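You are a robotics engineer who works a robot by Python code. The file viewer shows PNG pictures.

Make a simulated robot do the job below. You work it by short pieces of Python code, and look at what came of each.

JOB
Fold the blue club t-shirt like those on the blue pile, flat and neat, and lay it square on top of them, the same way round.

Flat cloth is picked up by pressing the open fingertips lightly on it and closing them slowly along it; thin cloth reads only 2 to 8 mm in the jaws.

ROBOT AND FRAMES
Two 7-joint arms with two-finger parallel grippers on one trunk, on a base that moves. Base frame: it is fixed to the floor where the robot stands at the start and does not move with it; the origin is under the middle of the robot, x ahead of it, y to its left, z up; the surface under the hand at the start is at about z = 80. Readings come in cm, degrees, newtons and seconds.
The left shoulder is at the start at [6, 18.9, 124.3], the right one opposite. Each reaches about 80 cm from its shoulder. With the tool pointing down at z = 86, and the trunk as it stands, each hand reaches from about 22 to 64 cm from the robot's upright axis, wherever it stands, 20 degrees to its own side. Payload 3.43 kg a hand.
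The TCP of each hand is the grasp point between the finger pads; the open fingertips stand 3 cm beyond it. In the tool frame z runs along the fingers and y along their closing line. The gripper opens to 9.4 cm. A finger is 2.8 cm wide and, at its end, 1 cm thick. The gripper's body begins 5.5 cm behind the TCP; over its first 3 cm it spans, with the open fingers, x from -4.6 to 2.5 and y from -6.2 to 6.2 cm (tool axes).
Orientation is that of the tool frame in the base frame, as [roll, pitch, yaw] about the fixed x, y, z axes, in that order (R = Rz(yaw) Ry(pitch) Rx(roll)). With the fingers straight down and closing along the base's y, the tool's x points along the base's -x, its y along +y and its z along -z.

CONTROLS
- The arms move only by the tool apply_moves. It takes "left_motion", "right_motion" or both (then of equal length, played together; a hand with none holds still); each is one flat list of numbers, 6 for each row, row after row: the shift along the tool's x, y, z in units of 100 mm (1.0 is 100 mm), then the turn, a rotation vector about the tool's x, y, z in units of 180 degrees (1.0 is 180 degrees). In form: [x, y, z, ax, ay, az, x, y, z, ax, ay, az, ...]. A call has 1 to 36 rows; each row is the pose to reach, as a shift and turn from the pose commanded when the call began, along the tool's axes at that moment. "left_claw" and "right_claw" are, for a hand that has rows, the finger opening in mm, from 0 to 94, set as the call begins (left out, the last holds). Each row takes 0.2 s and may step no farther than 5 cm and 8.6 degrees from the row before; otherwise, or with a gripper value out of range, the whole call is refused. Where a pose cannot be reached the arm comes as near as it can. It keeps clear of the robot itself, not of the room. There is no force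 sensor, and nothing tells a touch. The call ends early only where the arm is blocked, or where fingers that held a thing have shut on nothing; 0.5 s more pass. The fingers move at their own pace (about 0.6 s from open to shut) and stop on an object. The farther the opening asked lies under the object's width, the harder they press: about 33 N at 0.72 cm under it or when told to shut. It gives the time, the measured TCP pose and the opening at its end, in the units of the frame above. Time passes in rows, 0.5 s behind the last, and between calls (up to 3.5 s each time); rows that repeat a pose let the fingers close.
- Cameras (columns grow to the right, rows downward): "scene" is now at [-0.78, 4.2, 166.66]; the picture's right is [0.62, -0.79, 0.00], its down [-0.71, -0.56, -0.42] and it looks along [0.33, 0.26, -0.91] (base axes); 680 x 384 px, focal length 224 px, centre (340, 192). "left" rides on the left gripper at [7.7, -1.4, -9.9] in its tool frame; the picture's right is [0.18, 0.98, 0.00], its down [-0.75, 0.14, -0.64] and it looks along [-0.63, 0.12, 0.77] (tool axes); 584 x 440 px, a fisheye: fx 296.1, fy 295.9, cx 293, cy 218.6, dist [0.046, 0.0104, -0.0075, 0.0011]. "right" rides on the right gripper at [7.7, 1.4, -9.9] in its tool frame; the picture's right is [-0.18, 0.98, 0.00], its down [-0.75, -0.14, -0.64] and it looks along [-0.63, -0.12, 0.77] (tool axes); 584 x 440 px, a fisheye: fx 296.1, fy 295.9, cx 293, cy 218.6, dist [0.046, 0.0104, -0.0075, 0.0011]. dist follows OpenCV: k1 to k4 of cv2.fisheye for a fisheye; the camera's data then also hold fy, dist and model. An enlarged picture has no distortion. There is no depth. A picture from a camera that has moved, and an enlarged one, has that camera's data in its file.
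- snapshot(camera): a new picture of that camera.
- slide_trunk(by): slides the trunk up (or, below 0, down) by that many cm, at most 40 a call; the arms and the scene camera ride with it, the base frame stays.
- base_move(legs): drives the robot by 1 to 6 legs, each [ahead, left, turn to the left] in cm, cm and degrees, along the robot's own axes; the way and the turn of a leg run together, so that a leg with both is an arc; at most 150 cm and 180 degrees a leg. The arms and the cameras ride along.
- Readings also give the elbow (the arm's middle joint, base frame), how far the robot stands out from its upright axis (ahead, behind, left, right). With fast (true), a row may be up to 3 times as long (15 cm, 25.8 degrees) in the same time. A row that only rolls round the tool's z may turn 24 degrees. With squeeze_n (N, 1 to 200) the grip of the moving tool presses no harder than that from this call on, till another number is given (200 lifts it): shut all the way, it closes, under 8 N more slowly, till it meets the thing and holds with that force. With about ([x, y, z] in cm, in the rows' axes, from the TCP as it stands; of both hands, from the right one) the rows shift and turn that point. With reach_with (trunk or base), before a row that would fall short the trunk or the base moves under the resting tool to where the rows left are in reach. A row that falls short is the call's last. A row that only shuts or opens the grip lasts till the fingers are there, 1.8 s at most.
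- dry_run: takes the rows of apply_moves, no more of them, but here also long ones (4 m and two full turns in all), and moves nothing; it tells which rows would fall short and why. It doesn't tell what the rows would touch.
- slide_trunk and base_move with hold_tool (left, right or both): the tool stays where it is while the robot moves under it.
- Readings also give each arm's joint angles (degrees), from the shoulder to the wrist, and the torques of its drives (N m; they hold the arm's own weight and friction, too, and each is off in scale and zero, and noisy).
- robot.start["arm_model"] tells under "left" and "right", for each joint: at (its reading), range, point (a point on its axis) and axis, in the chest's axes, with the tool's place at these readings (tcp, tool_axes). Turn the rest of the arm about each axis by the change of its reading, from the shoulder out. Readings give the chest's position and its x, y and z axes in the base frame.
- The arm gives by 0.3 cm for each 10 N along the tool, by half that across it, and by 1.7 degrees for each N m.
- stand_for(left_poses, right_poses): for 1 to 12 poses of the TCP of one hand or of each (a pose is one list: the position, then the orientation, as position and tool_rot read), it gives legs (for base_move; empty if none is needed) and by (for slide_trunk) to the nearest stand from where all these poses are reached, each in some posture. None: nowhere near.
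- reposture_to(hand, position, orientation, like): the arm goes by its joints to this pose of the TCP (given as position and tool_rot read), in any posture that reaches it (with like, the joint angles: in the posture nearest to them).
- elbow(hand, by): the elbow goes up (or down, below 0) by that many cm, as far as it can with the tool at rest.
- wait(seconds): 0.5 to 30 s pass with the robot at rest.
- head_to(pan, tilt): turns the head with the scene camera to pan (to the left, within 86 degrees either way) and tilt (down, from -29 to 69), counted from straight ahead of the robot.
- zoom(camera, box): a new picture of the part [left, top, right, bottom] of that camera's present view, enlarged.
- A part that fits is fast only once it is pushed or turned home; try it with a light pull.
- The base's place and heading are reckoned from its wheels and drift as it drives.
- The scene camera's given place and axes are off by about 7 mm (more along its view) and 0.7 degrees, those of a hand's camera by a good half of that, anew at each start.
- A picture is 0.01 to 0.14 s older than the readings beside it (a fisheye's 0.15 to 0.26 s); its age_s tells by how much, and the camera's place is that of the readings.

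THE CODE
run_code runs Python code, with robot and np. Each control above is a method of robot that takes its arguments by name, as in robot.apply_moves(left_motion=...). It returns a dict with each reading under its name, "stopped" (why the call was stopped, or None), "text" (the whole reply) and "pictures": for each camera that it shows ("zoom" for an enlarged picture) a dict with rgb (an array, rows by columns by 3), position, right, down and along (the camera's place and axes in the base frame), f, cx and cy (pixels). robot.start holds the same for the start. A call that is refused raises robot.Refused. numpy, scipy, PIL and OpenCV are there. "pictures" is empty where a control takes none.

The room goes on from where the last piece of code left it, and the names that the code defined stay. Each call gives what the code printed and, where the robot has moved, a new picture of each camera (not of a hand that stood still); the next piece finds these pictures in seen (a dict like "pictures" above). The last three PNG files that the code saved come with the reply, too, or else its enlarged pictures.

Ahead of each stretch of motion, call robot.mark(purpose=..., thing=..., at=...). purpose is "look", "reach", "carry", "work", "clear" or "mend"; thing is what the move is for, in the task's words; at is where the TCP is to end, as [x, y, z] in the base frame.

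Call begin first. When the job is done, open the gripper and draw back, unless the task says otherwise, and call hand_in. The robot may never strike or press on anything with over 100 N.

Request:
begin()

```text
The code runs in /workdir/runs/start0.
time: 0.0
left_position: [33.52, 44.95, 103.32]
left_tool_rot: [-179.7, -0.5, 179.9]
left_gripper_width: 9.4
left_joint angles: [43.3, 26.9, 23.8, 100.0, -0.3, 29.8, -43.1]
left_joint torques: [-0.01, -13.15, -8.34, -2.84, -0.01, 0.04, 0.09]
left_elbow: [21.8, 33.69, 145.89]
right_position: [28.15, 4.74, 113.54]
right_tool_rot: [-179.6, -0.2, -179.6]
right_gripper_width: 9.4
right_joint angles: [-46.8, 9.2, 16.3, 115.2, -0.2, 39.7, 46.6]
right_joint torques: [-0.38, -8.39, -7.36, -4.44, -0.05, 0.07, -0.12]
right_elbow: [14.6, -9.81, 152.91]
trunk travel left (down, up): [-81.5, 17.5]
robot x, y, heading: [-0.03, -0.12, 0.1]
stands out: [39.0, 23.0, 51.0, 28.0]
chest position: [0.13, 0.19, 124.31]
chest axes: [[1.0, 0.0, -0.0009], [0.0, 1.0, -0.0014], [0.0009, 0.0014, 1.0]]
head pan, tilt: [38.0, 64.9]
at 0 s; pictures: scene, right, left
```

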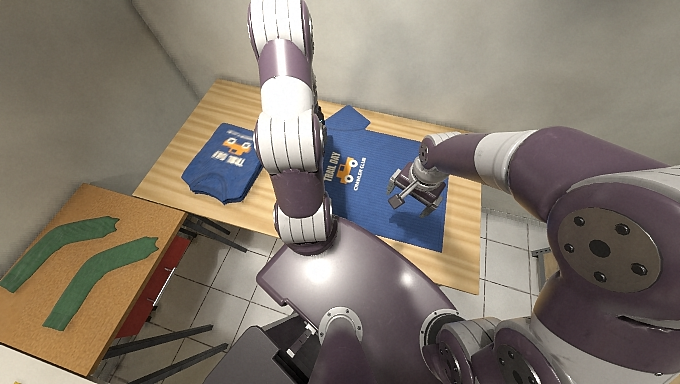

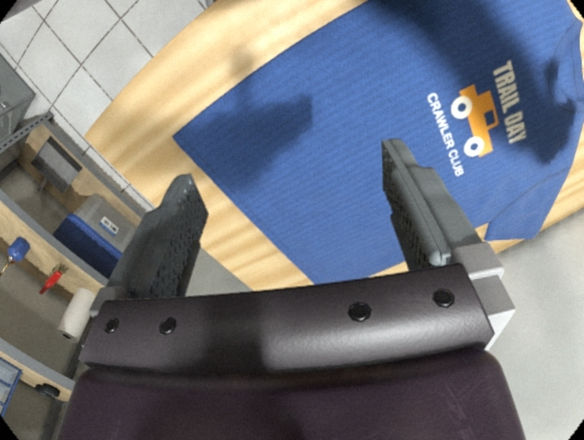

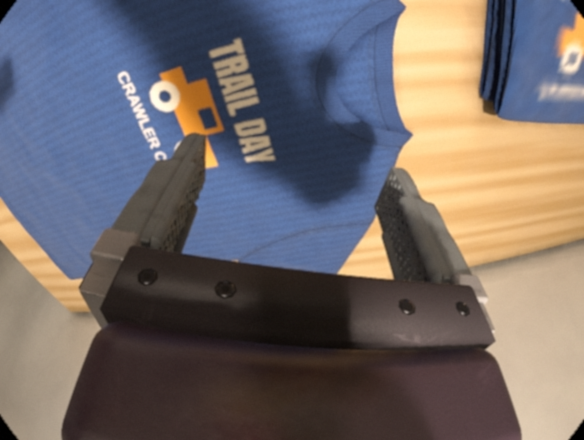

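```python
import numpy as np, cv2, json
from PIL import Image
print(robot.start.keys())
for k,v in robot.start['pictures'].items():
    print(k, {a:(b if a!='rgb' else b.shape) for a,b in v.items()})
print(robot.start['arm_model'])
z=robot.zoom(camera='scene', box=[165,110,285,215])
print({a:(b if a!='rgb' else b.shape) for a,b in z['pictures']['zoom'].items()})
z1=z['pictures']['zoom']
z2=robot.zoom(camera='scene', box=[290,90,490,300])['pictures']['zoom']
z3=robot.zoom(camera='left', box=[440,0,584,140])['pictures']['zoom']
```

```text
dict_keys(['stopped', 'text', 'time', 'left_position', 'left_tool_rot', 'left_gripper_width', 'left_joint angles', 'left_joint torques', 'left_elbow', 'right_position', 'right_tool_rot', 'right_gripper_width', 'right_joint angles', 'right_joint torques', 'right_elbow', 'trunk travel left (down, up)', 'robot x, y, heading', 'stands out', 'chest position', 'chest axes', 'head pan, tilt', 'pictures', 'arm_model'])
scene {'position': array([ -0.78,   4.2 , 166.66]), 'right': array([ 6.159e-01, -7.878e-01,  5.000e-04]), 'down': array([-0.7137, -0.5583, -0.4229]), 'along': array([ 0.3334,  0.2601, -0.9062]), 'f': 224.2, 'cx': 340.0, 'cy': 192.0, 'age_s': 0.038, 'rgb': (384, 680, 3)}
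right {'position': array([ 20.43,   6.17, 123.52]), 'right': array([ 0.1774,  0.9842, -0.007 ]), 'down': array([ 0.7576, -0.132 ,  0.6392]), 'along': array([ 0.6282, -0.1187, -0.7689]), 'f': 296.1, 'cx': 293.0, 'cy': 218.6, 'fy': 295.9, 'dist': array([ 0.046 ,  0.0104, -0.0075,  0.0011]), 'model': 'fisheye', 'age_s': 0.231, 'rgb': (440, 584, 3)}
left {'position': array([ 25.91,  43.49, 113.44]), 'right': array([-0.1827,  0.9832, -0.0029]), 'down': array([0.7604, 0.1432, 0.6334]), 'along': array([ 0.6232,  0.1135, -0.7738]), 'f': 296.1, 'cx': 293.0, 'cy': 218.6, 'fy': 295.9, 'dist': array([ 0.046 ,  0.0104, -0.0075,  0.0011]), 'model': 'fisheye', 'age_s': 0.218, 'rgb': (440, 584, 3)}
{'left': {'at': [43.28, 26.92, 23.8, 100.04, -0.33, 29.77, -43.09], 'range': [[-129.0, 129.0], [-18.0, 155.0], [-26.0, 95.0], [2.0, 147.0], [-164.0, 164.0], [-115.0, 55.0], [-172.0, 172.0]], 'point': [[5.89, 18.72, -9.93], [5.88, 18.71, 0.07], [11.1, 23.61, 14.24], [21.64, 33.53, 21.63], [26.92, 38.52, 15.79], [33.48, 44.7, -0.25], [33.43, 44.68, -7.25]], 'axis': [[-0.0009, -0.0014, 1.0], [-0.6856, 0.728, 0.0004], [-0.6856, 0.728, 0.0004], [-0.6856, 0.728, 0.0004], [-0.3565, -0.3362, 0.8717], [-0.682, 0.7314, 0.0032], [0.0077, 0.0028, 1.0]], 'slides': [False, False, False, False, False, False, False], 'tcp': [33.32, 44.64, -20.75], 'tool_axes': [[-1.0, 0.0015, 0.0077], [0.0015, 1.0, -0.0028], [-0.0077, -0.0028, -1.0]]}, 'right': {'at': [-46.84, 9.22, 16.28, 115.17, -0.15, 39.68, 46.59], 'range': [[-129.0, 129.0], [-18.0, 155.0], [-26.0, 95.0], [2.0, 147.0], [-164.0, 164.0], [-115.0, 55.0], [-172.0, 172.0]], 'point': [[5.89, -19.04, -9.98], [5.88, -19.06, 0.02], [7.61, -17.23, 15.69], [14.41, -9.98, 28.55], [20.0, -4.01, 24.07], [27.99, 4.51, 9.86], [27.98, 4.48, 2.86]], 'axis': [[0.0009, 0.0014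, -1.0], [-0.7295, 0.684, 0.0003], [-0.7295, 0.684, 0.0003], [-0.7295, 0.684, 0.0003], [0.4343, 0.4634, -0.7724], [-0.7309, 0.6825, -0.0014], [-0.002, -0.0042, -1.0]], 'slides': [False, False, False, False, False, False, False], 'tcp': [27.95, 4.43, -10.64], 'tool_axes': [[-1.0, -0.0065, 0.002], [-0.0065, 1.0, -0.0042], [-0.002, -0.0042, -1.0]]}}
{'position': array([ -0.78,   4.2 , 166.66]), 'right': array([ 6.159e-01, -7.878e-01,  5.000e-04]), 'down': array([-0.7137, -0.5583, -0.4229]), 'along': array([ 0.3334,  0.2601, -0.9062]), 'f': 819.9, 'cx': 760.6, 'cy': 299.9, 'age_s': 0.038, 'rgb': (384, 680, 3)}
at 0 s; pictures: 002_zoom.png, 003_zoom.png, 004_zoom.png
```

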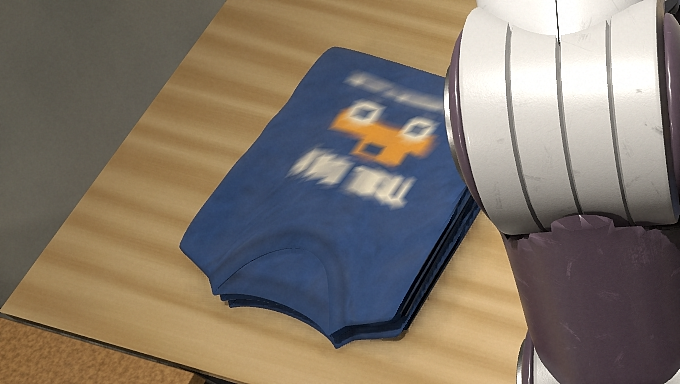

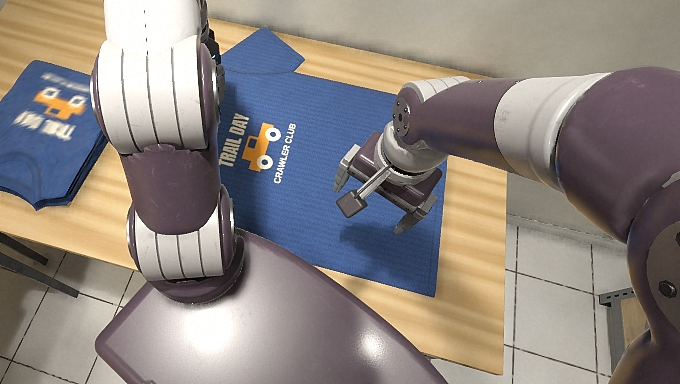

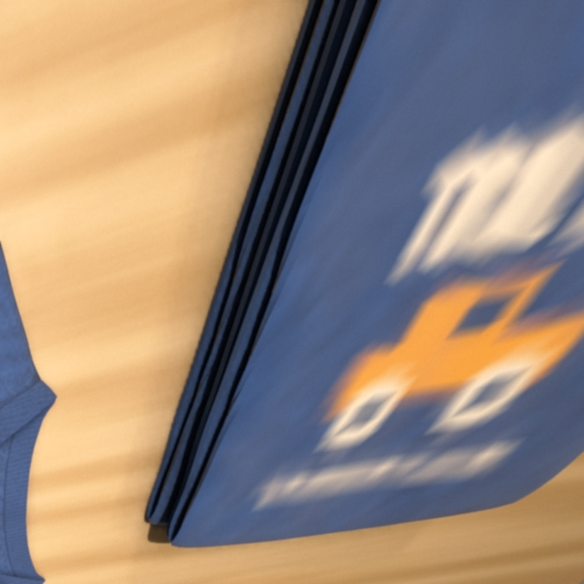

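```python
def proj(c,P):
    P=np.asarray(P,float)
    d=P-c['position']
    x=d@c['right'];y=d@c['down'];z=d@c['along']
    if c.get('model')=='fisheye':
        r=np.hypot(x,y);th=np.arctan2(r,z);k=c['dist']
        td=th*(1+k[0]*th**2+k[1]*th**4+k[2]*th**6+k[3]*th**8)
        s=td/np.maximum(r,1e-9)
        u=c['f']*x*s+c['cx'];v=c['fy']*y*s+c['cy']
        bad=th>1.35
    else:
        u=c['f']*x/z+c['cx'];v=c['f']*y/z+c['cy'];bad=z<=0
    u=np.where(bad,-1e4,u);v=np.where(bad,-1e4,v)
    return np.stack([u,v],-1)
def ray(c,u,v):
    if c.get('model')=='fisheye':
        a=(u-c['cx'])/c['f'];b=(v-c['cy'])/c['fy'];td=np.hypot(a,b);th=td;k=c['dist']
        for i in range(20):
            th=td/(1+k[0]*th**2+k[1]*th**4+k[2]*th**6+k[3]*th**8)
        s=np.sin(th)/max(td,1e-9);d=np.array([a*s,b*s,np.cos(th)])
    else:
        d=np.array([(u-c['cx'])/c['f'],(v-c['cy'])/c['f'],1])
    d=d[0]*c['right']+d[1]*c['down']+d[2]*c['along']
    return d/np.linalg.norm(d)
def hit(c,u,v,z=80):
    d=ray(c,u,v);t=(z-c['position'][2])/d[2]
    return c['position']+t*d
def ortho(c,xr=(0,100),yr=(-40,130),z=80,s=7,grid=10):
    # image: up=+x, left=+y
    xs=np.arange(xr[1],xr[0],-1/s);ys=np.arange(yr[1],yr[0],-1/s)
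    X,Y=np.meshgrid(xs,ys,indexing='ij')
    uv=proj(c,np.stack([X,Y,np.full_like(X,z)],-1)).astype(np.float32)
    im=cv2.remap(np.ascontiguousarray(c['rgb']),uv[...,0],uv[...,1],cv2.INTER_CUBIC)
    if grid:
        ov=im.copy()
        for x in np.arange(np.ceil(xr[0]/grid)*grid,xr[1]+.01,grid):
            r=int(round((xr[1]-x)*s));cv2.line(ov,(0,r),(im.shape[1],r),(255,255,0),1)
        for y in np.arange(np.ceil(yr[0]/grid)*grid,yr[1]+.01,grid):
            r=int(round((yr[1]-y)*s));cv2.line(ov,(r,0),(r,im.shape[0]),(255,255,0),1)
        im=cv2.addWeighted(im,.75,ov,.25,0)
        for x in np.arange(np.ceil(xr[0]/grid)*grid,xr[1]+.01,grid):
            r=int(round((xr[1]-x)*s));cv2.putText(im,'%g'%x,(2,r-2),0,.4,(255,0,0),1)
        for y in np.arange(np.ceil(yr[0]/grid)*grid,yr[1]+.01,grid):
            r=int(round((yr[1]-y)*s));cv2.putText(im,'%g'%y,(r+2,12),0,.4,(255,0,0),1)
    return im
def save(im,n): Image.fromarray(im).save(n+'.png')
S=robot.start['pictures']
save(ortho(S['scene']),'o1');save(ortho(S['left']),'o2');save(ortho(S['right']),'o3')
```

```text
at 0 s; pictures: o1.png, o2.png, o3.png
```

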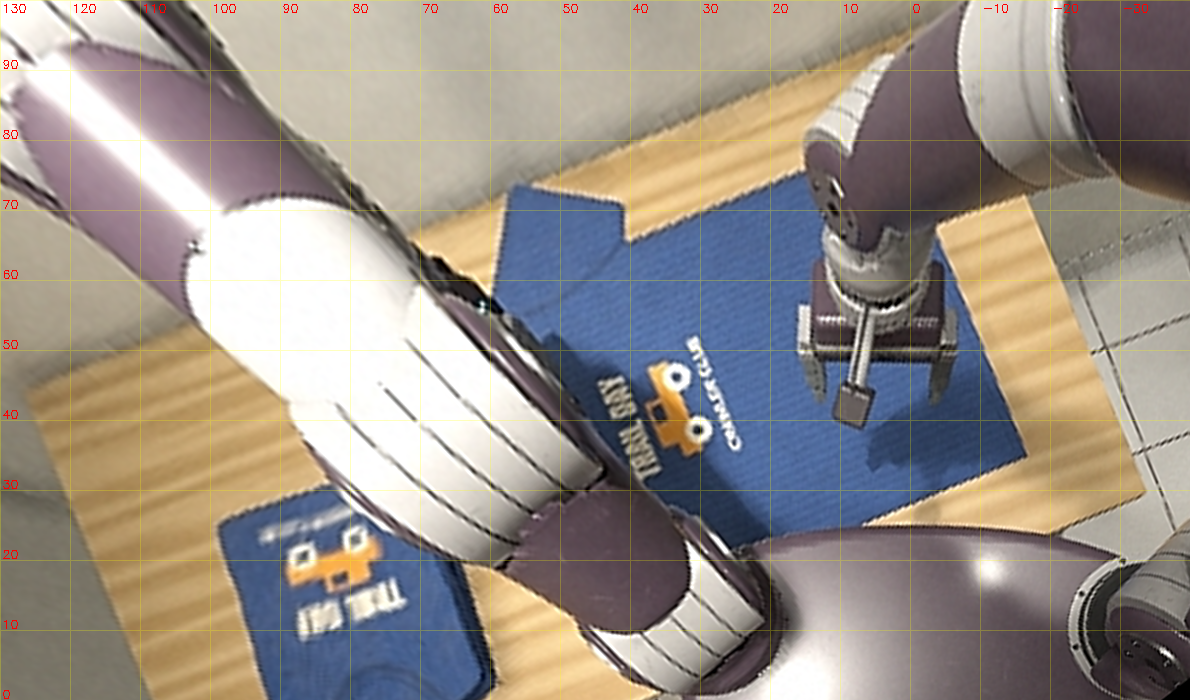

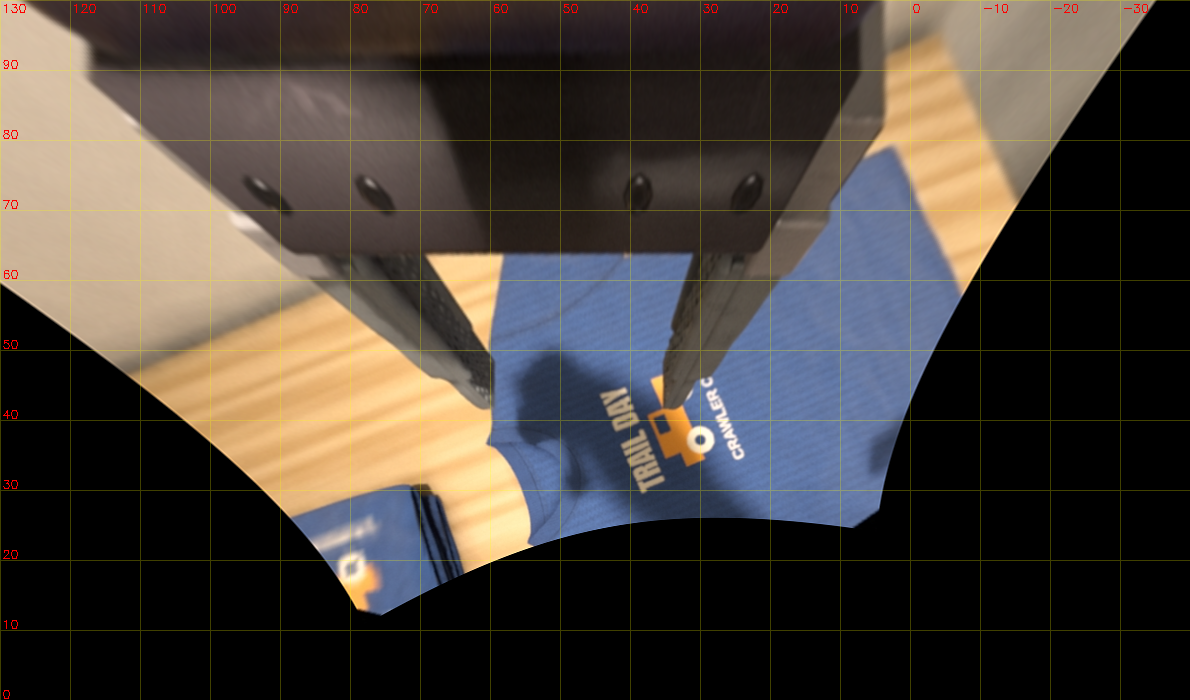

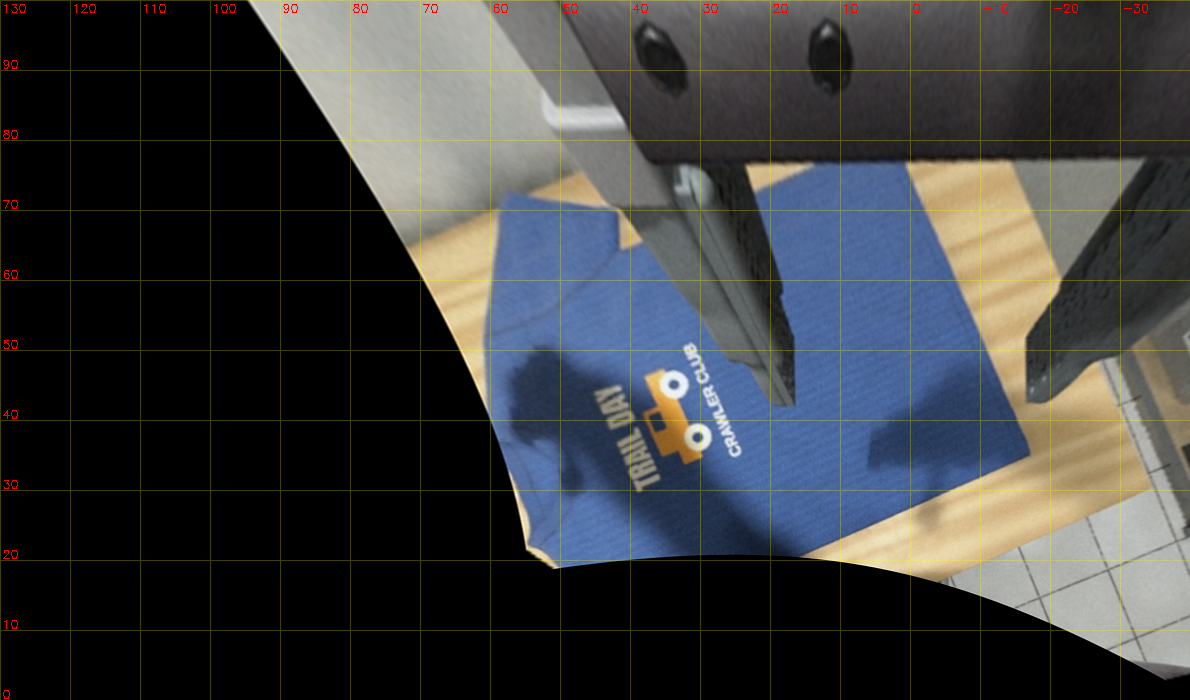

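```python
a=robot.zoom(camera='left', box=[290,0,450,160])['pictures']['zoom']
b=robot.zoom(camera='scene', box=[80,190,400,384])['pictures']['zoom']
c=robot.zoom(camera='scene', box=[175,160,260,210])['pictures']['zoom']
```

```text
at 0 s; pictures: 005_zoom.png, 006_zoom.png, 007_zoom.png
```

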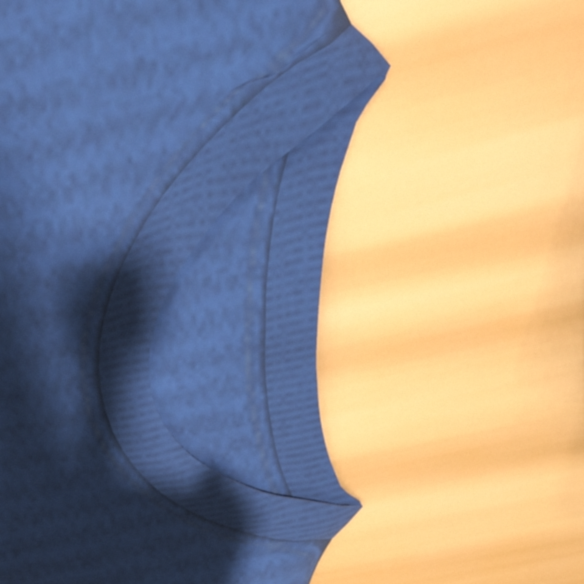

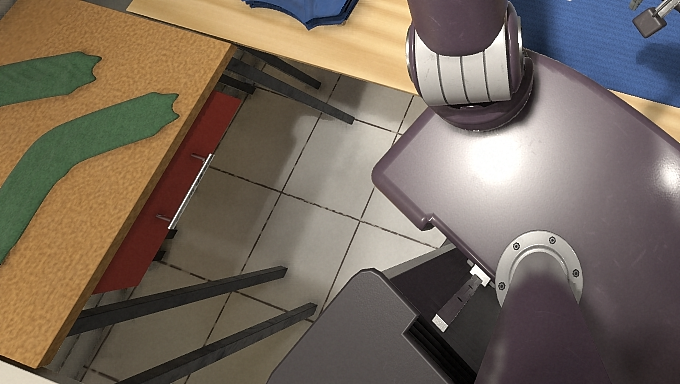

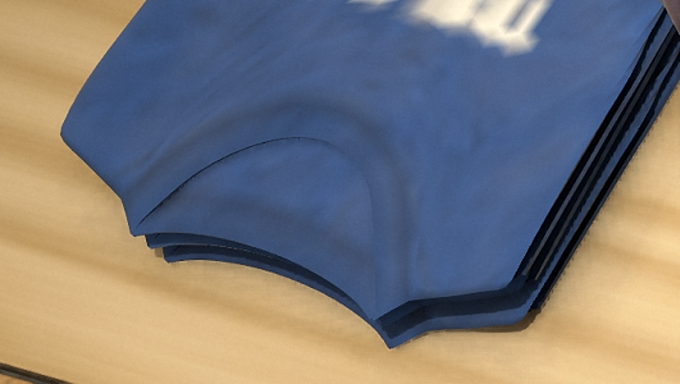

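```python
def tri(obs):
    A=np.zeros((3,3));b=np.zeros(3)
    for c,u,v in obs:
        d=ray(c,u,v);M=np.eye(3)-np.outer(d,d);A+=M;b+=M@c['position']
    p=np.linalg.solve(A,b)
    return p,[np.round(proj(c,p)-[u,v],1) for c,u,v in obs]
sc=S['scene']
for n,(u,v) in dict(nr=(478,294),fr=(482,135),fl=(217,80),nl=(131,195)).items():
    print(n,hit(sc,u,v).round(1))
print('z2')
for n,(u,v) in dict(nr=(501,375),fr=(508,82),hemnear=(435,296),sl1=(262,28),sl2=(305,59),pit=(294,72),edge=(130,266)).items():
    print(n,hit(z2,u,v).round(1))
print(tri([(z2,435,296),(S['right'],173,135)]))
print('pile')
for zz in (83,84,85):
  for n,(u,v) in dict(farleft=(333,47),shl=(180,246),c1=(213,293),c2=(336,349),shr=(397,317)).items():
    print(zz,n,hit(z1,u,v,zz).round(1))
print('nl',hit(z1,0,314).round(1),hit(z1,230,380).round(1),hit(z1,226,0).round(1))
r1=robot.zoom(camera='right', box=[400,0,584,250])['pictures']['zoom']
r2=robot.zoom(camera='scene', box=[190,110,270,170])['pictures']['zoom']
r3=robot.zoom(camera='left', box=[470,60,540,130])['pictures']['zoom']
```

```text
nr [ 29.8 -33.6  80. ]
fr [97.4 -6.3 80. ]
fl [ 43.1 125.3  80. ]
nl [-24.6  98.   80. ]
z2
nr [ 29.5 -33.7  80. ]
fr [97.5 -6.2 80. ]
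hemnear [ 35.2 -16.8  80. ]
sl1 [72.7 56.7 80. ]
sl2 [70.8 40.6 80. ]
pit [65.3 40.4 80. ]
edge [ 0.7 37.5 80. ]
(array([ 34.949869  , -16.71171935,  80.32226895]), [array([-0.4,  0.3]), array([-0.1,  0.6])])
pile
83 farleft [24.3 95.1 83. ]
83 shl [-6.1 85.6 83. ]
83 c1 [-7.4 77.5 83. ]
83 c2 [-3.3 61.2 83. ]
83 shr [ 3.4 58.8 83. ]
84 farleft [24. 94. 84.]
84 shl [-6.  84.6 84. ]
84 c1 [-7.4 76.6 84. ]
84 c2 [-3.3 60.5 84. ]
84 shr [ 3.3 58.2 84. ]
85 farleft [23.7 92.9 85. ]
85 shl [-6.  83.6 85. ]
85 c1 [-7.3 75.7 85. ]
85 c2 [-3.3 59.8 85. ]
85 shr [ 3.3 57.5 85. ]
nl [-24.5  97.2  80. ] [-13.1  69.6  80. ] [ 21.5 116.9  80. ]
at 0 s; pictures: 008_zoom.png, 009_zoom.png, 010_zoom.png
```

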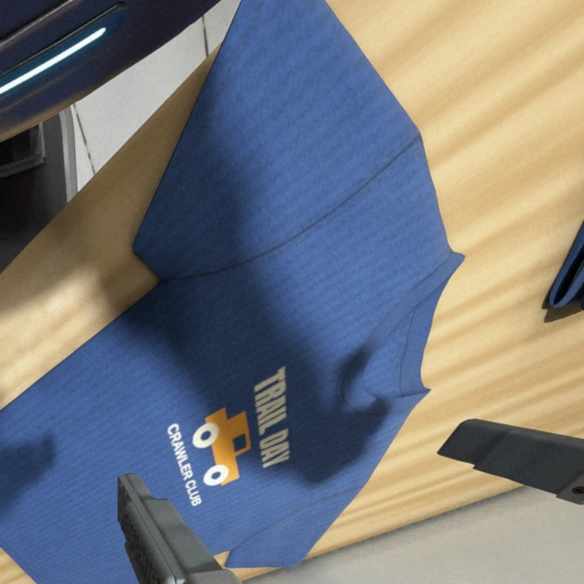

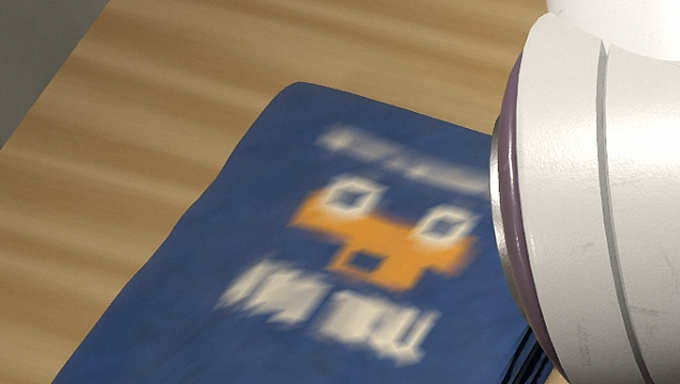

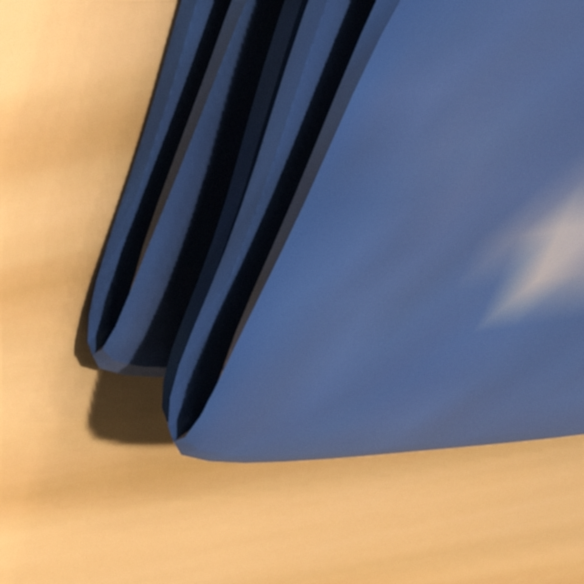

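```python
TH=np.radians(22.3)
def T2B(p):
    p=np.asarray(p,float);o=p.copy()
    o[...,0]=p[...,0]*np.cos(TH)-p[...,1]*np.sin(TH);o[...,1]=p[...,0]*np.sin(TH)+p[...,1]*np.cos(TH);return o
def B2T(p):
    p=np.asarray(p,float);o=p.copy()
    o[...,0]=p[...,0]*np.cos(TH)+p[...,1]*np.sin(TH);o[...,1]=-p[...,0]*np.sin(TH)+p[...,1]*np.cos(TH);return o
def orthoT(c,ur=(5,95),vr=(-50,105),z=80.3,s=8,grid=10):
    xs=np.arange(ur[1],ur[0],-1/s);ys=np.arange(vr[1],vr[0],-1/s)
    X,Y=np.meshgrid(xs,ys,indexing='ij')
    uv=proj(c,T2B(np.stack([X,Y,np.full_like(X,z)],-1))).astype(np.float32)
    im=cv2.remap(np.ascontiguousarray(c['rgb']),uv[...,0],uv[...,1],cv2.INTER_CUBIC)
    return gridT(im,ur,vr,s,grid) if grid else im
def gridT(im,xr,yr,s,grid):
    ov=im.copy()
    for x in np.arange(np.ceil(xr[0]/grid)*grid,xr[1]+.01,grid):
        r=int(round((xr[1]-x)*s));cv2.line(ov,(0,r),(im.shape[1],r),(255,255,0),1)
    for y in np.arange(np.ceil(yr[0]/grid)*grid,yr[1]+.01,grid):
        r=int(round((yr[1]-y)*s));cv2.line(ov,(r,0),(r,im.shape[0]),(255,255,0),1)
    im=cv2.addWeighted(im,.75,ov,.25,0)
    for x in np.arange(np.ceil(xr[0]/grid)*grid,xr[1]+.01,grid):
        r=int(round((xr[1]-x)*s));cv2.putText(im,'%g'%x,(2,r-2),0,.4,(255,0,0),1)
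    for y in np.arange(np.ceil(yr[0]/grid)*grid,yr[1]+.01,grid):
        r=int(round((yr[1]-y)*s));cv2.putText(im,'%g'%y,(r+2,12),0,.4,(255,0,0),1)
    return im
save(orthoT(z2),'o1');save(orthoT(r1),'o2');save(orthoT(z1,ur=(10,70),vr=(40,105),z=83,s=14,grid=5),'o3')
```

```text
at 0 s; pictures: o1.png, o2.png, o3.png
```

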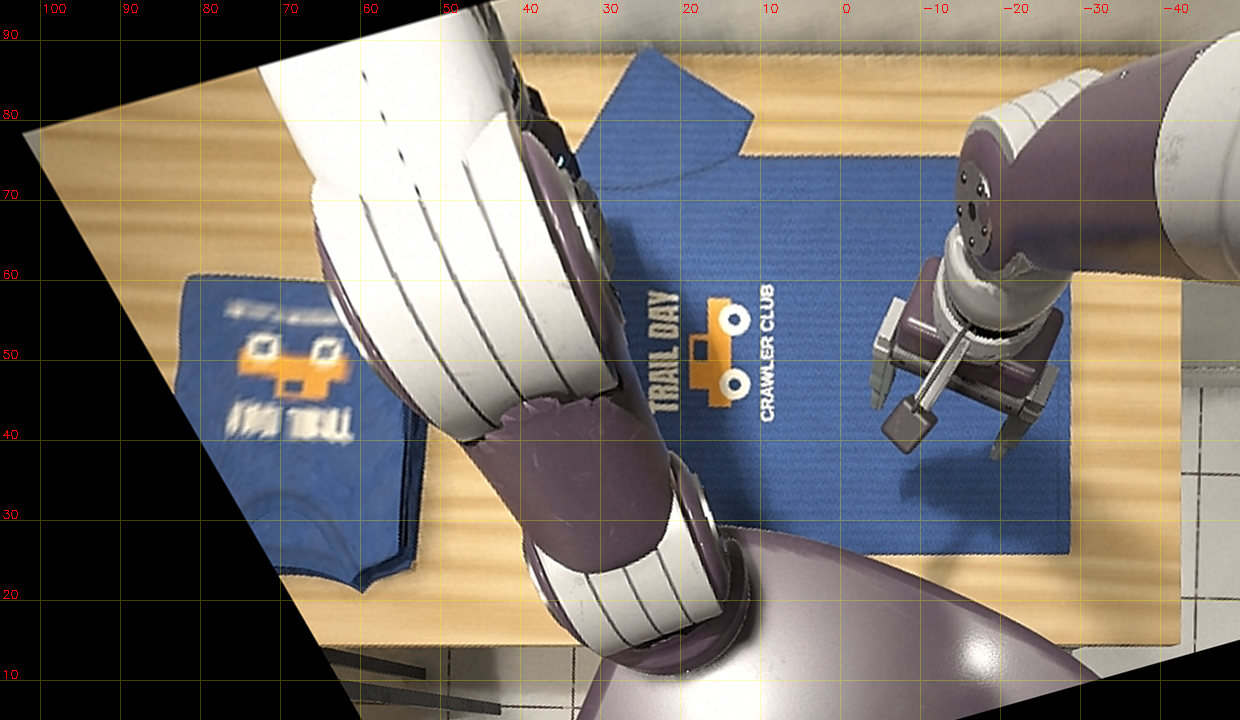

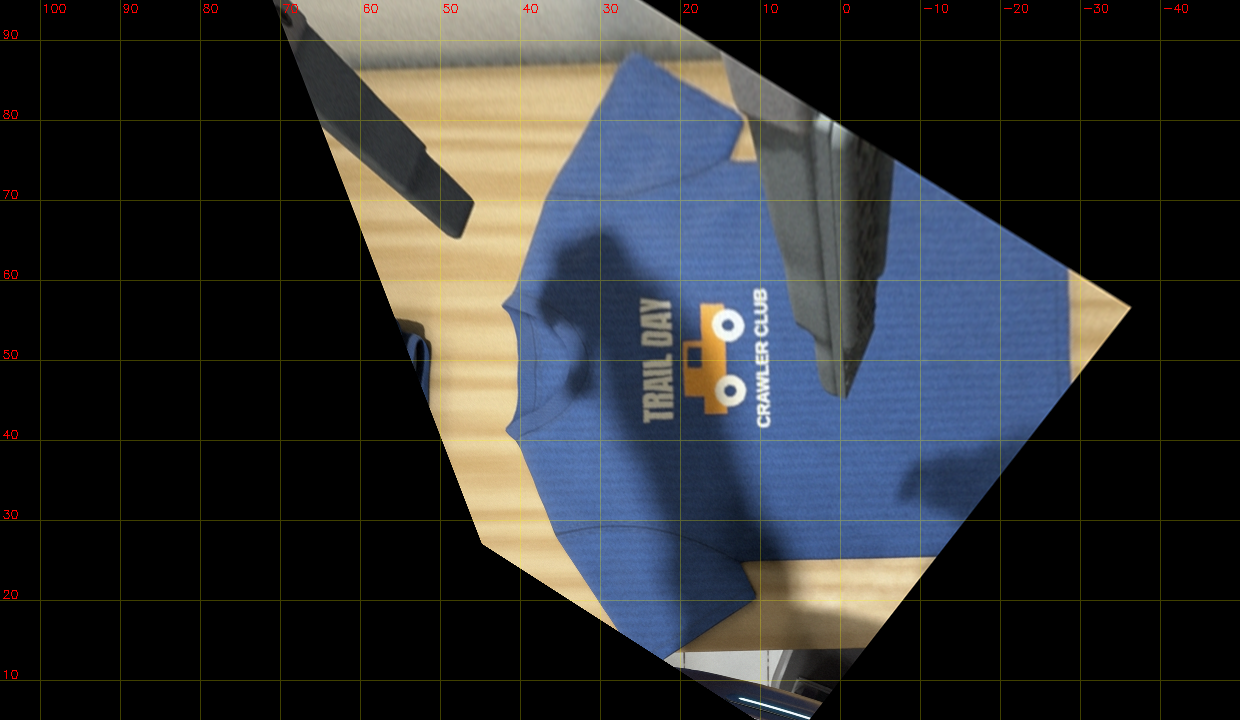

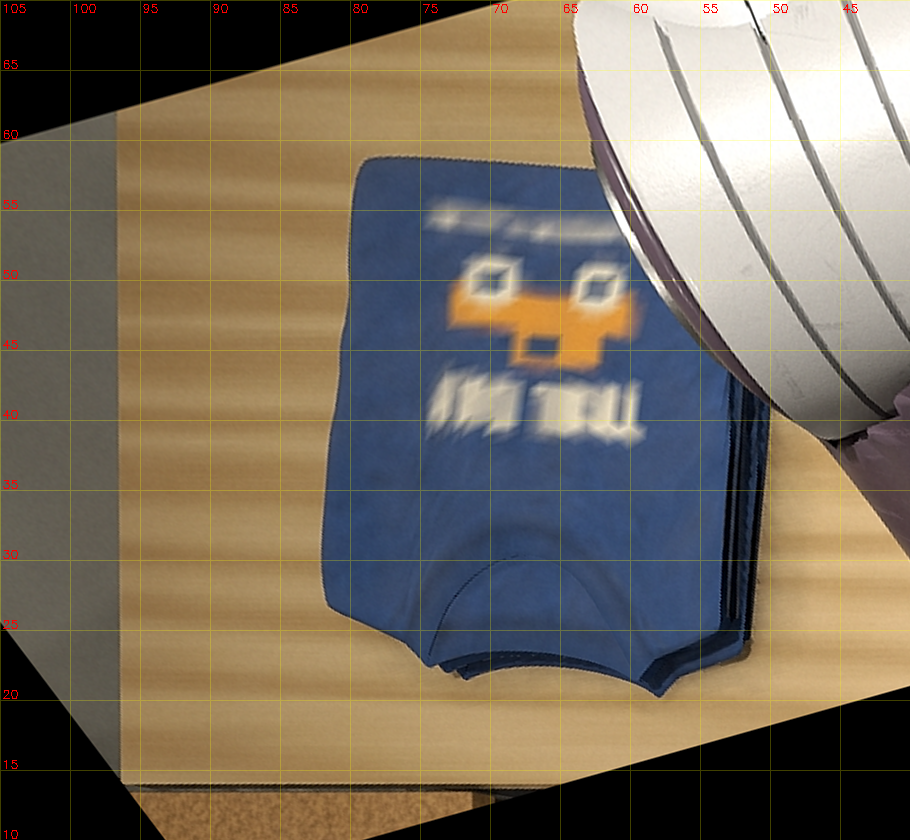

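```python
import os
print(os.cpu_count())
q1=robot.zoom(camera='right', box=[120,0,480,120])['pictures']['zoom']
q2=robot.zoom(camera='left', box=[120,0,480,120])['pictures']['zoom']
q3=robot.zoom(camera='right', box=[0,0,220,330])['pictures']['zoom']
for q in (q1,q2,q3): print({a:(b if a!='rgb' else b.shape) for a,b in q.items()})
```

```text
2
{'position': array([ 20.43,   6.17, 123.52]), 'right': array([ 0.1774,  0.9842, -0.007 ]), 'down': array([ 0.7576, -0.132 ,  0.6392]), 'along': array([ 0.6282, -0.1187, -0.7689]), 'f': 351.1, 'cx': 277.0, 'cy': 531.7, 'age_s': 0.231, 'rgb': (584, 584, 3)}
{'position': array([ 25.91,  43.49, 113.44]), 'right': array([-0.1827,  0.9832, -0.0029]), 'down': array([0.7604, 0.1432, 0.6334]), 'along': array([ 0.6232,  0.1135, -0.7738]), 'f': 351.1, 'cx': 277.0, 'cy': 531.7, 'age_s': 0.218, 'rgb': (584, 584, 3)}
{'position': array([ 20.43,   6.17, 123.52]), 'right': array([ 0.1774,  0.9842, -0.007 ]), 'down': array([ 0.7576, -0.132 ,  0.6392]), 'along': array([ 0.6282, -0.1187, -0.7689]), 'f': 215.7, 'cx': 462.4, 'cy': 462.4, 'age_s': 0.231, 'rgb': (584, 584, 3)}
at 0 s; pictures: 011_zoom.png, 012_zoom.png, 013_zoom.png
```

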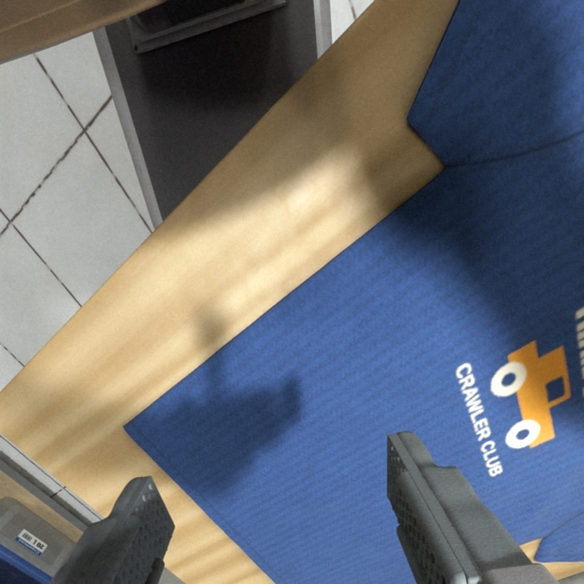

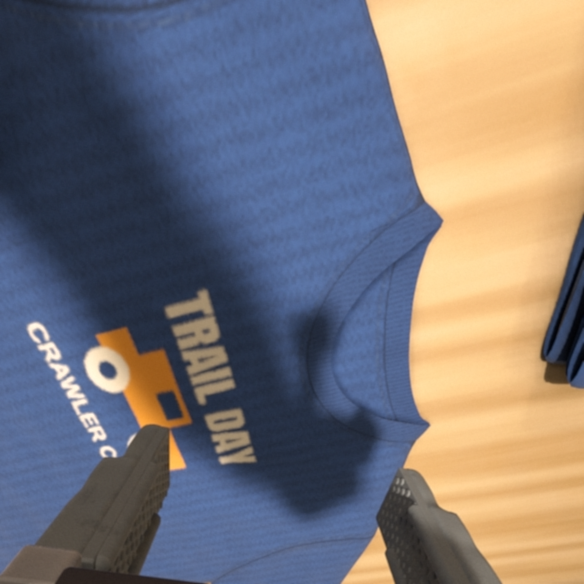

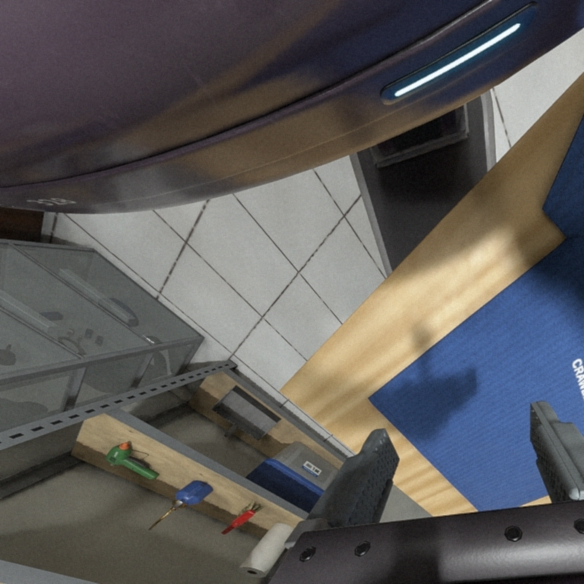

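```python
b6=robot.zoom(camera='scene', box=[80,190,400,384])['pictures']['zoom']
for p in [(353,121),(320,86),(286,273),(315,308)]: print('leg',B2T(hit(b6,*p,0)).round(1))
for p in [(236,45),(45,368),(126,12)]: print('side table',[B2T(hit(b6,*p,z)).round(1) for z in (72,76,80)])
for p in [(300,165),(150,208),(480,90)]:
    d=ray(q3,*p);print('chest',[(q3['position']+d*(x-q3['position'][0])/d[0]).round(1) for x in (14,12,10)])
for p in [(95,30),(155,230),(330,40),(328,0)]: print('foot',hit(q1,*p,12).round(1),hit(q1,*p,20).round(1))
for p in [(235,365),(200,340),(0,440)]: print('shelf',B2T(hit(q3,*p,0)).round(1))
from scipy.spatial.transform import Rotation as Rot
from scipy.optimize import least_squares
AM=robot.start['arm_model']
def fk(side,q):
    m=AM[side];R=np.eye(3);t=np.zeros(3);pts=[]
    for i in range(7):
        a=np.array(m['axis'][i]);p=np.array(m['point'][i])
        pts.append(R@p+t)
        Ri=Rot.from_rotvec(a/np.linalg.norm(a)*np.radians(q[i]-m['at'][i])).as_matrix()
        t=t+R@(p-Ri@p);R=R@Ri
    return R@np.array(m['tcp'])+t,R@np.array(m['tool_axes']).T,np.array(pts)
def ik(side,p,Rm,q0):
    rg=np.array(AM[side]['range'])
    def f(q):
        a,B,_=fk(side,q)
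        return np.r_[a-p,30*Rot.from_matrix(B@Rm.T).as_rotvec(),0.002*(q-q0)]
    r=least_squares(f,np.clip(q0,rg[:,0]+.1,rg[:,1]-.1),bounds=(rg[:,0],rg[:,1]))
    return r.x,np.linalg.norm(r.fun[:6])
print(fk('left',AM['left']['at'])[:2])
import inspect
print([m for m in dir(robot) if not m.startswith('_')])
```

```text
leg [11.4 77.9  0. ]
leg [20.  95.8  0. ]
leg [-38.6  77.5   0. ]
leg [-44.6  64.    0. ]
side table [array([15.1, 78.9, 72. ]), array([14.5, 75.7, 76. ]), array([13.9, 72.6, 80. ])]
side table [array([-45.1,  78.3,  72. ]), array([-43.2,  75.2,  76. ]), array([-41.2,  72. ,  80. ])]
side table [array([ 15.4, 108. ,  72. ]), array([ 14.8, 103.6,  76. ]), array([14.1, 99.3, 80. ])]
chest [array([ 14. ,  -1.8, 104.3]), array([12. , -4.2, 98.3]), array([10. , -6.7, 92.3])]
chest [array([ 14. , -10.9, 104.9]), array([ 12. , -16.2,  99.1]), array([ 10. , -21.6,  93.3])]
chest [array([ 14. ,   8. , 105.4]), array([12. ,  8.6, 99.8]), array([10. ,  9.1, 94.2])]
foot [-15.9 -23.1  12. ] [-13.3 -21.   20. ]
foot [ 13.3 -23.3  12. ] [ 13.8 -21.2  20. ]
foot [-6.8 20.6 12. ] [-4.8 19.5 20. ]
foot [-11.2  20.6  12. ] [-9.  19.5 20. ]
shelf [ -16.9 -125.8   -0. ]
shelf [ -32.3 -127.6    0. ]
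shelf [ -81.7 -320.3    0. ]
(array([ 33.32,  44.64, -20.75]), array([[-1.    ,  0.0015, -0.0077],
       [ 0.0015,  1.    , -0.0028],
       [ 0.0077, -0.0028, -1.    ]]))
['Refused', 'start']
at 0 s; pictures: 014_zoom.png
```

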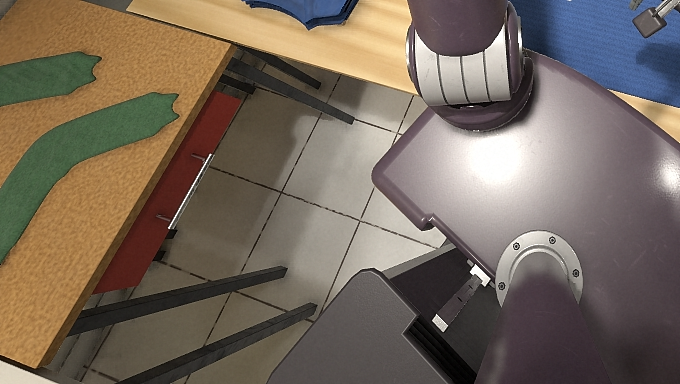

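```python
robot.mark(purpose='reach',thing='blue club t-shirt',at=list(T2B([64.6,34.5,83.3])))
r=robot.base_move(legs=[[6.1,5.7,22.2]])
print(r['text'])
r=robot.head_to(pan=0,tilt=60)
print(r['text'])
print(B2T(np.array(r['robot x, y, heading'][:2])))
```

```text
time: 2.0
left_position: [18.37, 61.31, 103.28]
left_tool_rot: [-179.6, -0.6, -157.5]
left_gripper_width: 9.4
left_joint angles: [43.4, 27.0, 23.8, 99.9, -0.3, 29.9, -43.2]
left_joint torques: [-0.58, -13.39, -8.1, -2.66, -0.06, -0.03, 0.13]
left_elbow: [11.8, 46.4, 145.8]
right_position: [28.9, 22.14, 113.53]
right_tool_rot: [-179.5, -0.3, -157.0]
right_gripper_width: 9.4
right_joint angles: [-46.9, 9.3, 16.3, 115.1, -0.2, 39.8, 46.6]
right_joint torques: [0.21, -8.8, -7.02, -4.36, 0.0, 0.01, -0.17]
right_elbow: [21.9, 3.39, 152.81]
trunk travel left (down, up): [-81.5, 17.5]
robot x, y, heading: [4.23, 6.62, 22.6]
stands out: [39.0, 25.0, 51.0, 28.0]
chest position: [4.77, 7.14, 124.31]
chest axes: [[0.9231, 0.3845, -0.0013], [-0.3845, 0.9231, -0.0022], [0.0003, 0.0025, 1.0]]
head pan, tilt: [38.0, 64.9]
time: 3.5
left_position: [18.39, 61.21, 103.33]
left_tool_rot: [-179.6, -0.6, -157.5]
left_gripper_width: 9.4
left_joint angles: [43.3, 27.0, 23.8, 100.0, -0.3, 29.9, -43.1]
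left_joint torques: [-0.3, -13.04, -8.62, -2.55, -0.03, 0.05, 0.08]
left_elbow: [11.91, 46.39, 145.9]
right_position: [28.9, 22.01, 113.56]
right_tool_rot: [-179.5, -0.3, -157.0]
right_gripper_width: 9.4
right_joint angles: [-46.8, 9.2, 16.3, 115.2, -0.2, 39.8, 46.6]
right_joint torques: [-0.23, -8.26, -7.36, -4.4, -0.06, 0.06, -0.08]
right_elbow: [21.9, 3.38, 152.9]
trunk travel left (down, up): [-81.5, 17.5]
robot x, y, heading: [4.23, 6.62, 22.6]
stands out: [39.0, 25.0, 51.0, 28.0]
chest position: [4.77, 7.04, 124.29]
chest axes: [[0.9231, 0.3845, -0.0009], [-0.3845, 0.9231, -0.0014], [0.0003, 0.0017, 1.0]]
head pan, tilt: [0.1, 59.9]
[6.42563688 4.51978878]
at 3 s; pictures: scene, right, left
```

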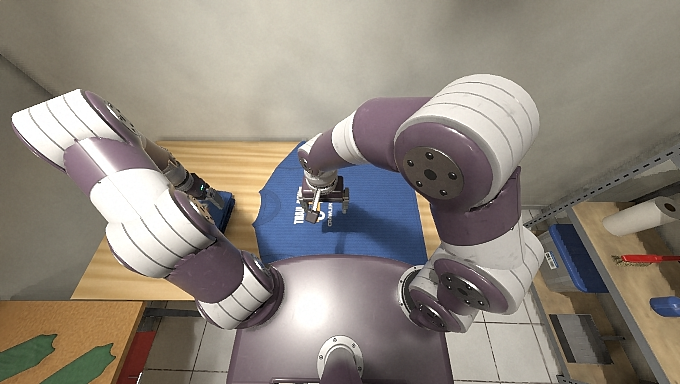

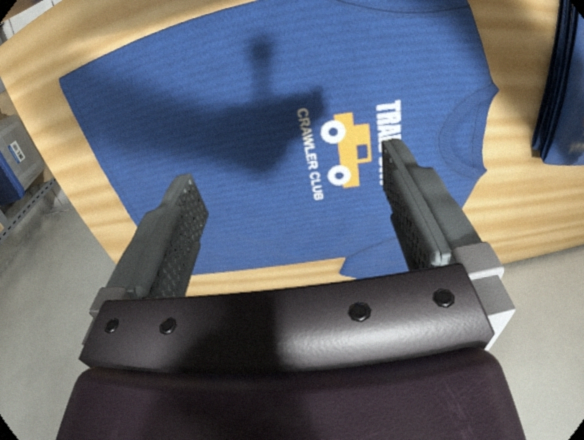

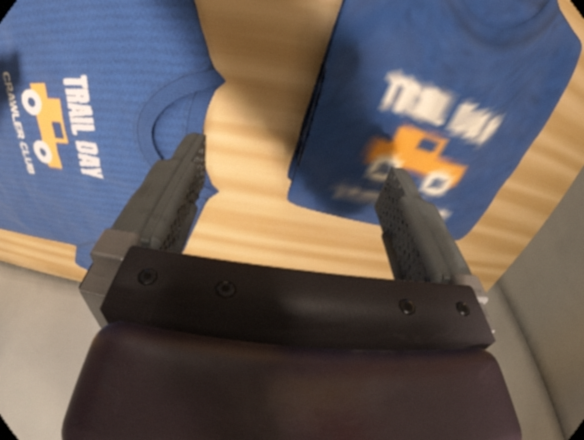

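```python
S1=dict(seen)
pl=robot.zoom(camera='left', box=[280,0,584,250])['pictures']['zoom']
pr=robot.zoom(camera='right', box=[500,0,584,170])['pictures']['zoom']
ps=robot.zoom(camera='scene', box=[230,125,450,265])['pictures']['zoom']
save(pl['rgb'],'o1');save(pr['rgb'],'o2')
save(np.vstack([orthoT(S1['right'],ur=(15,95),s=7),orthoT(ps,ur=(15,95),s=7)]),'o3')
```

```text
at 3 s; pictures: o1.png, o2.png, o3.png
```

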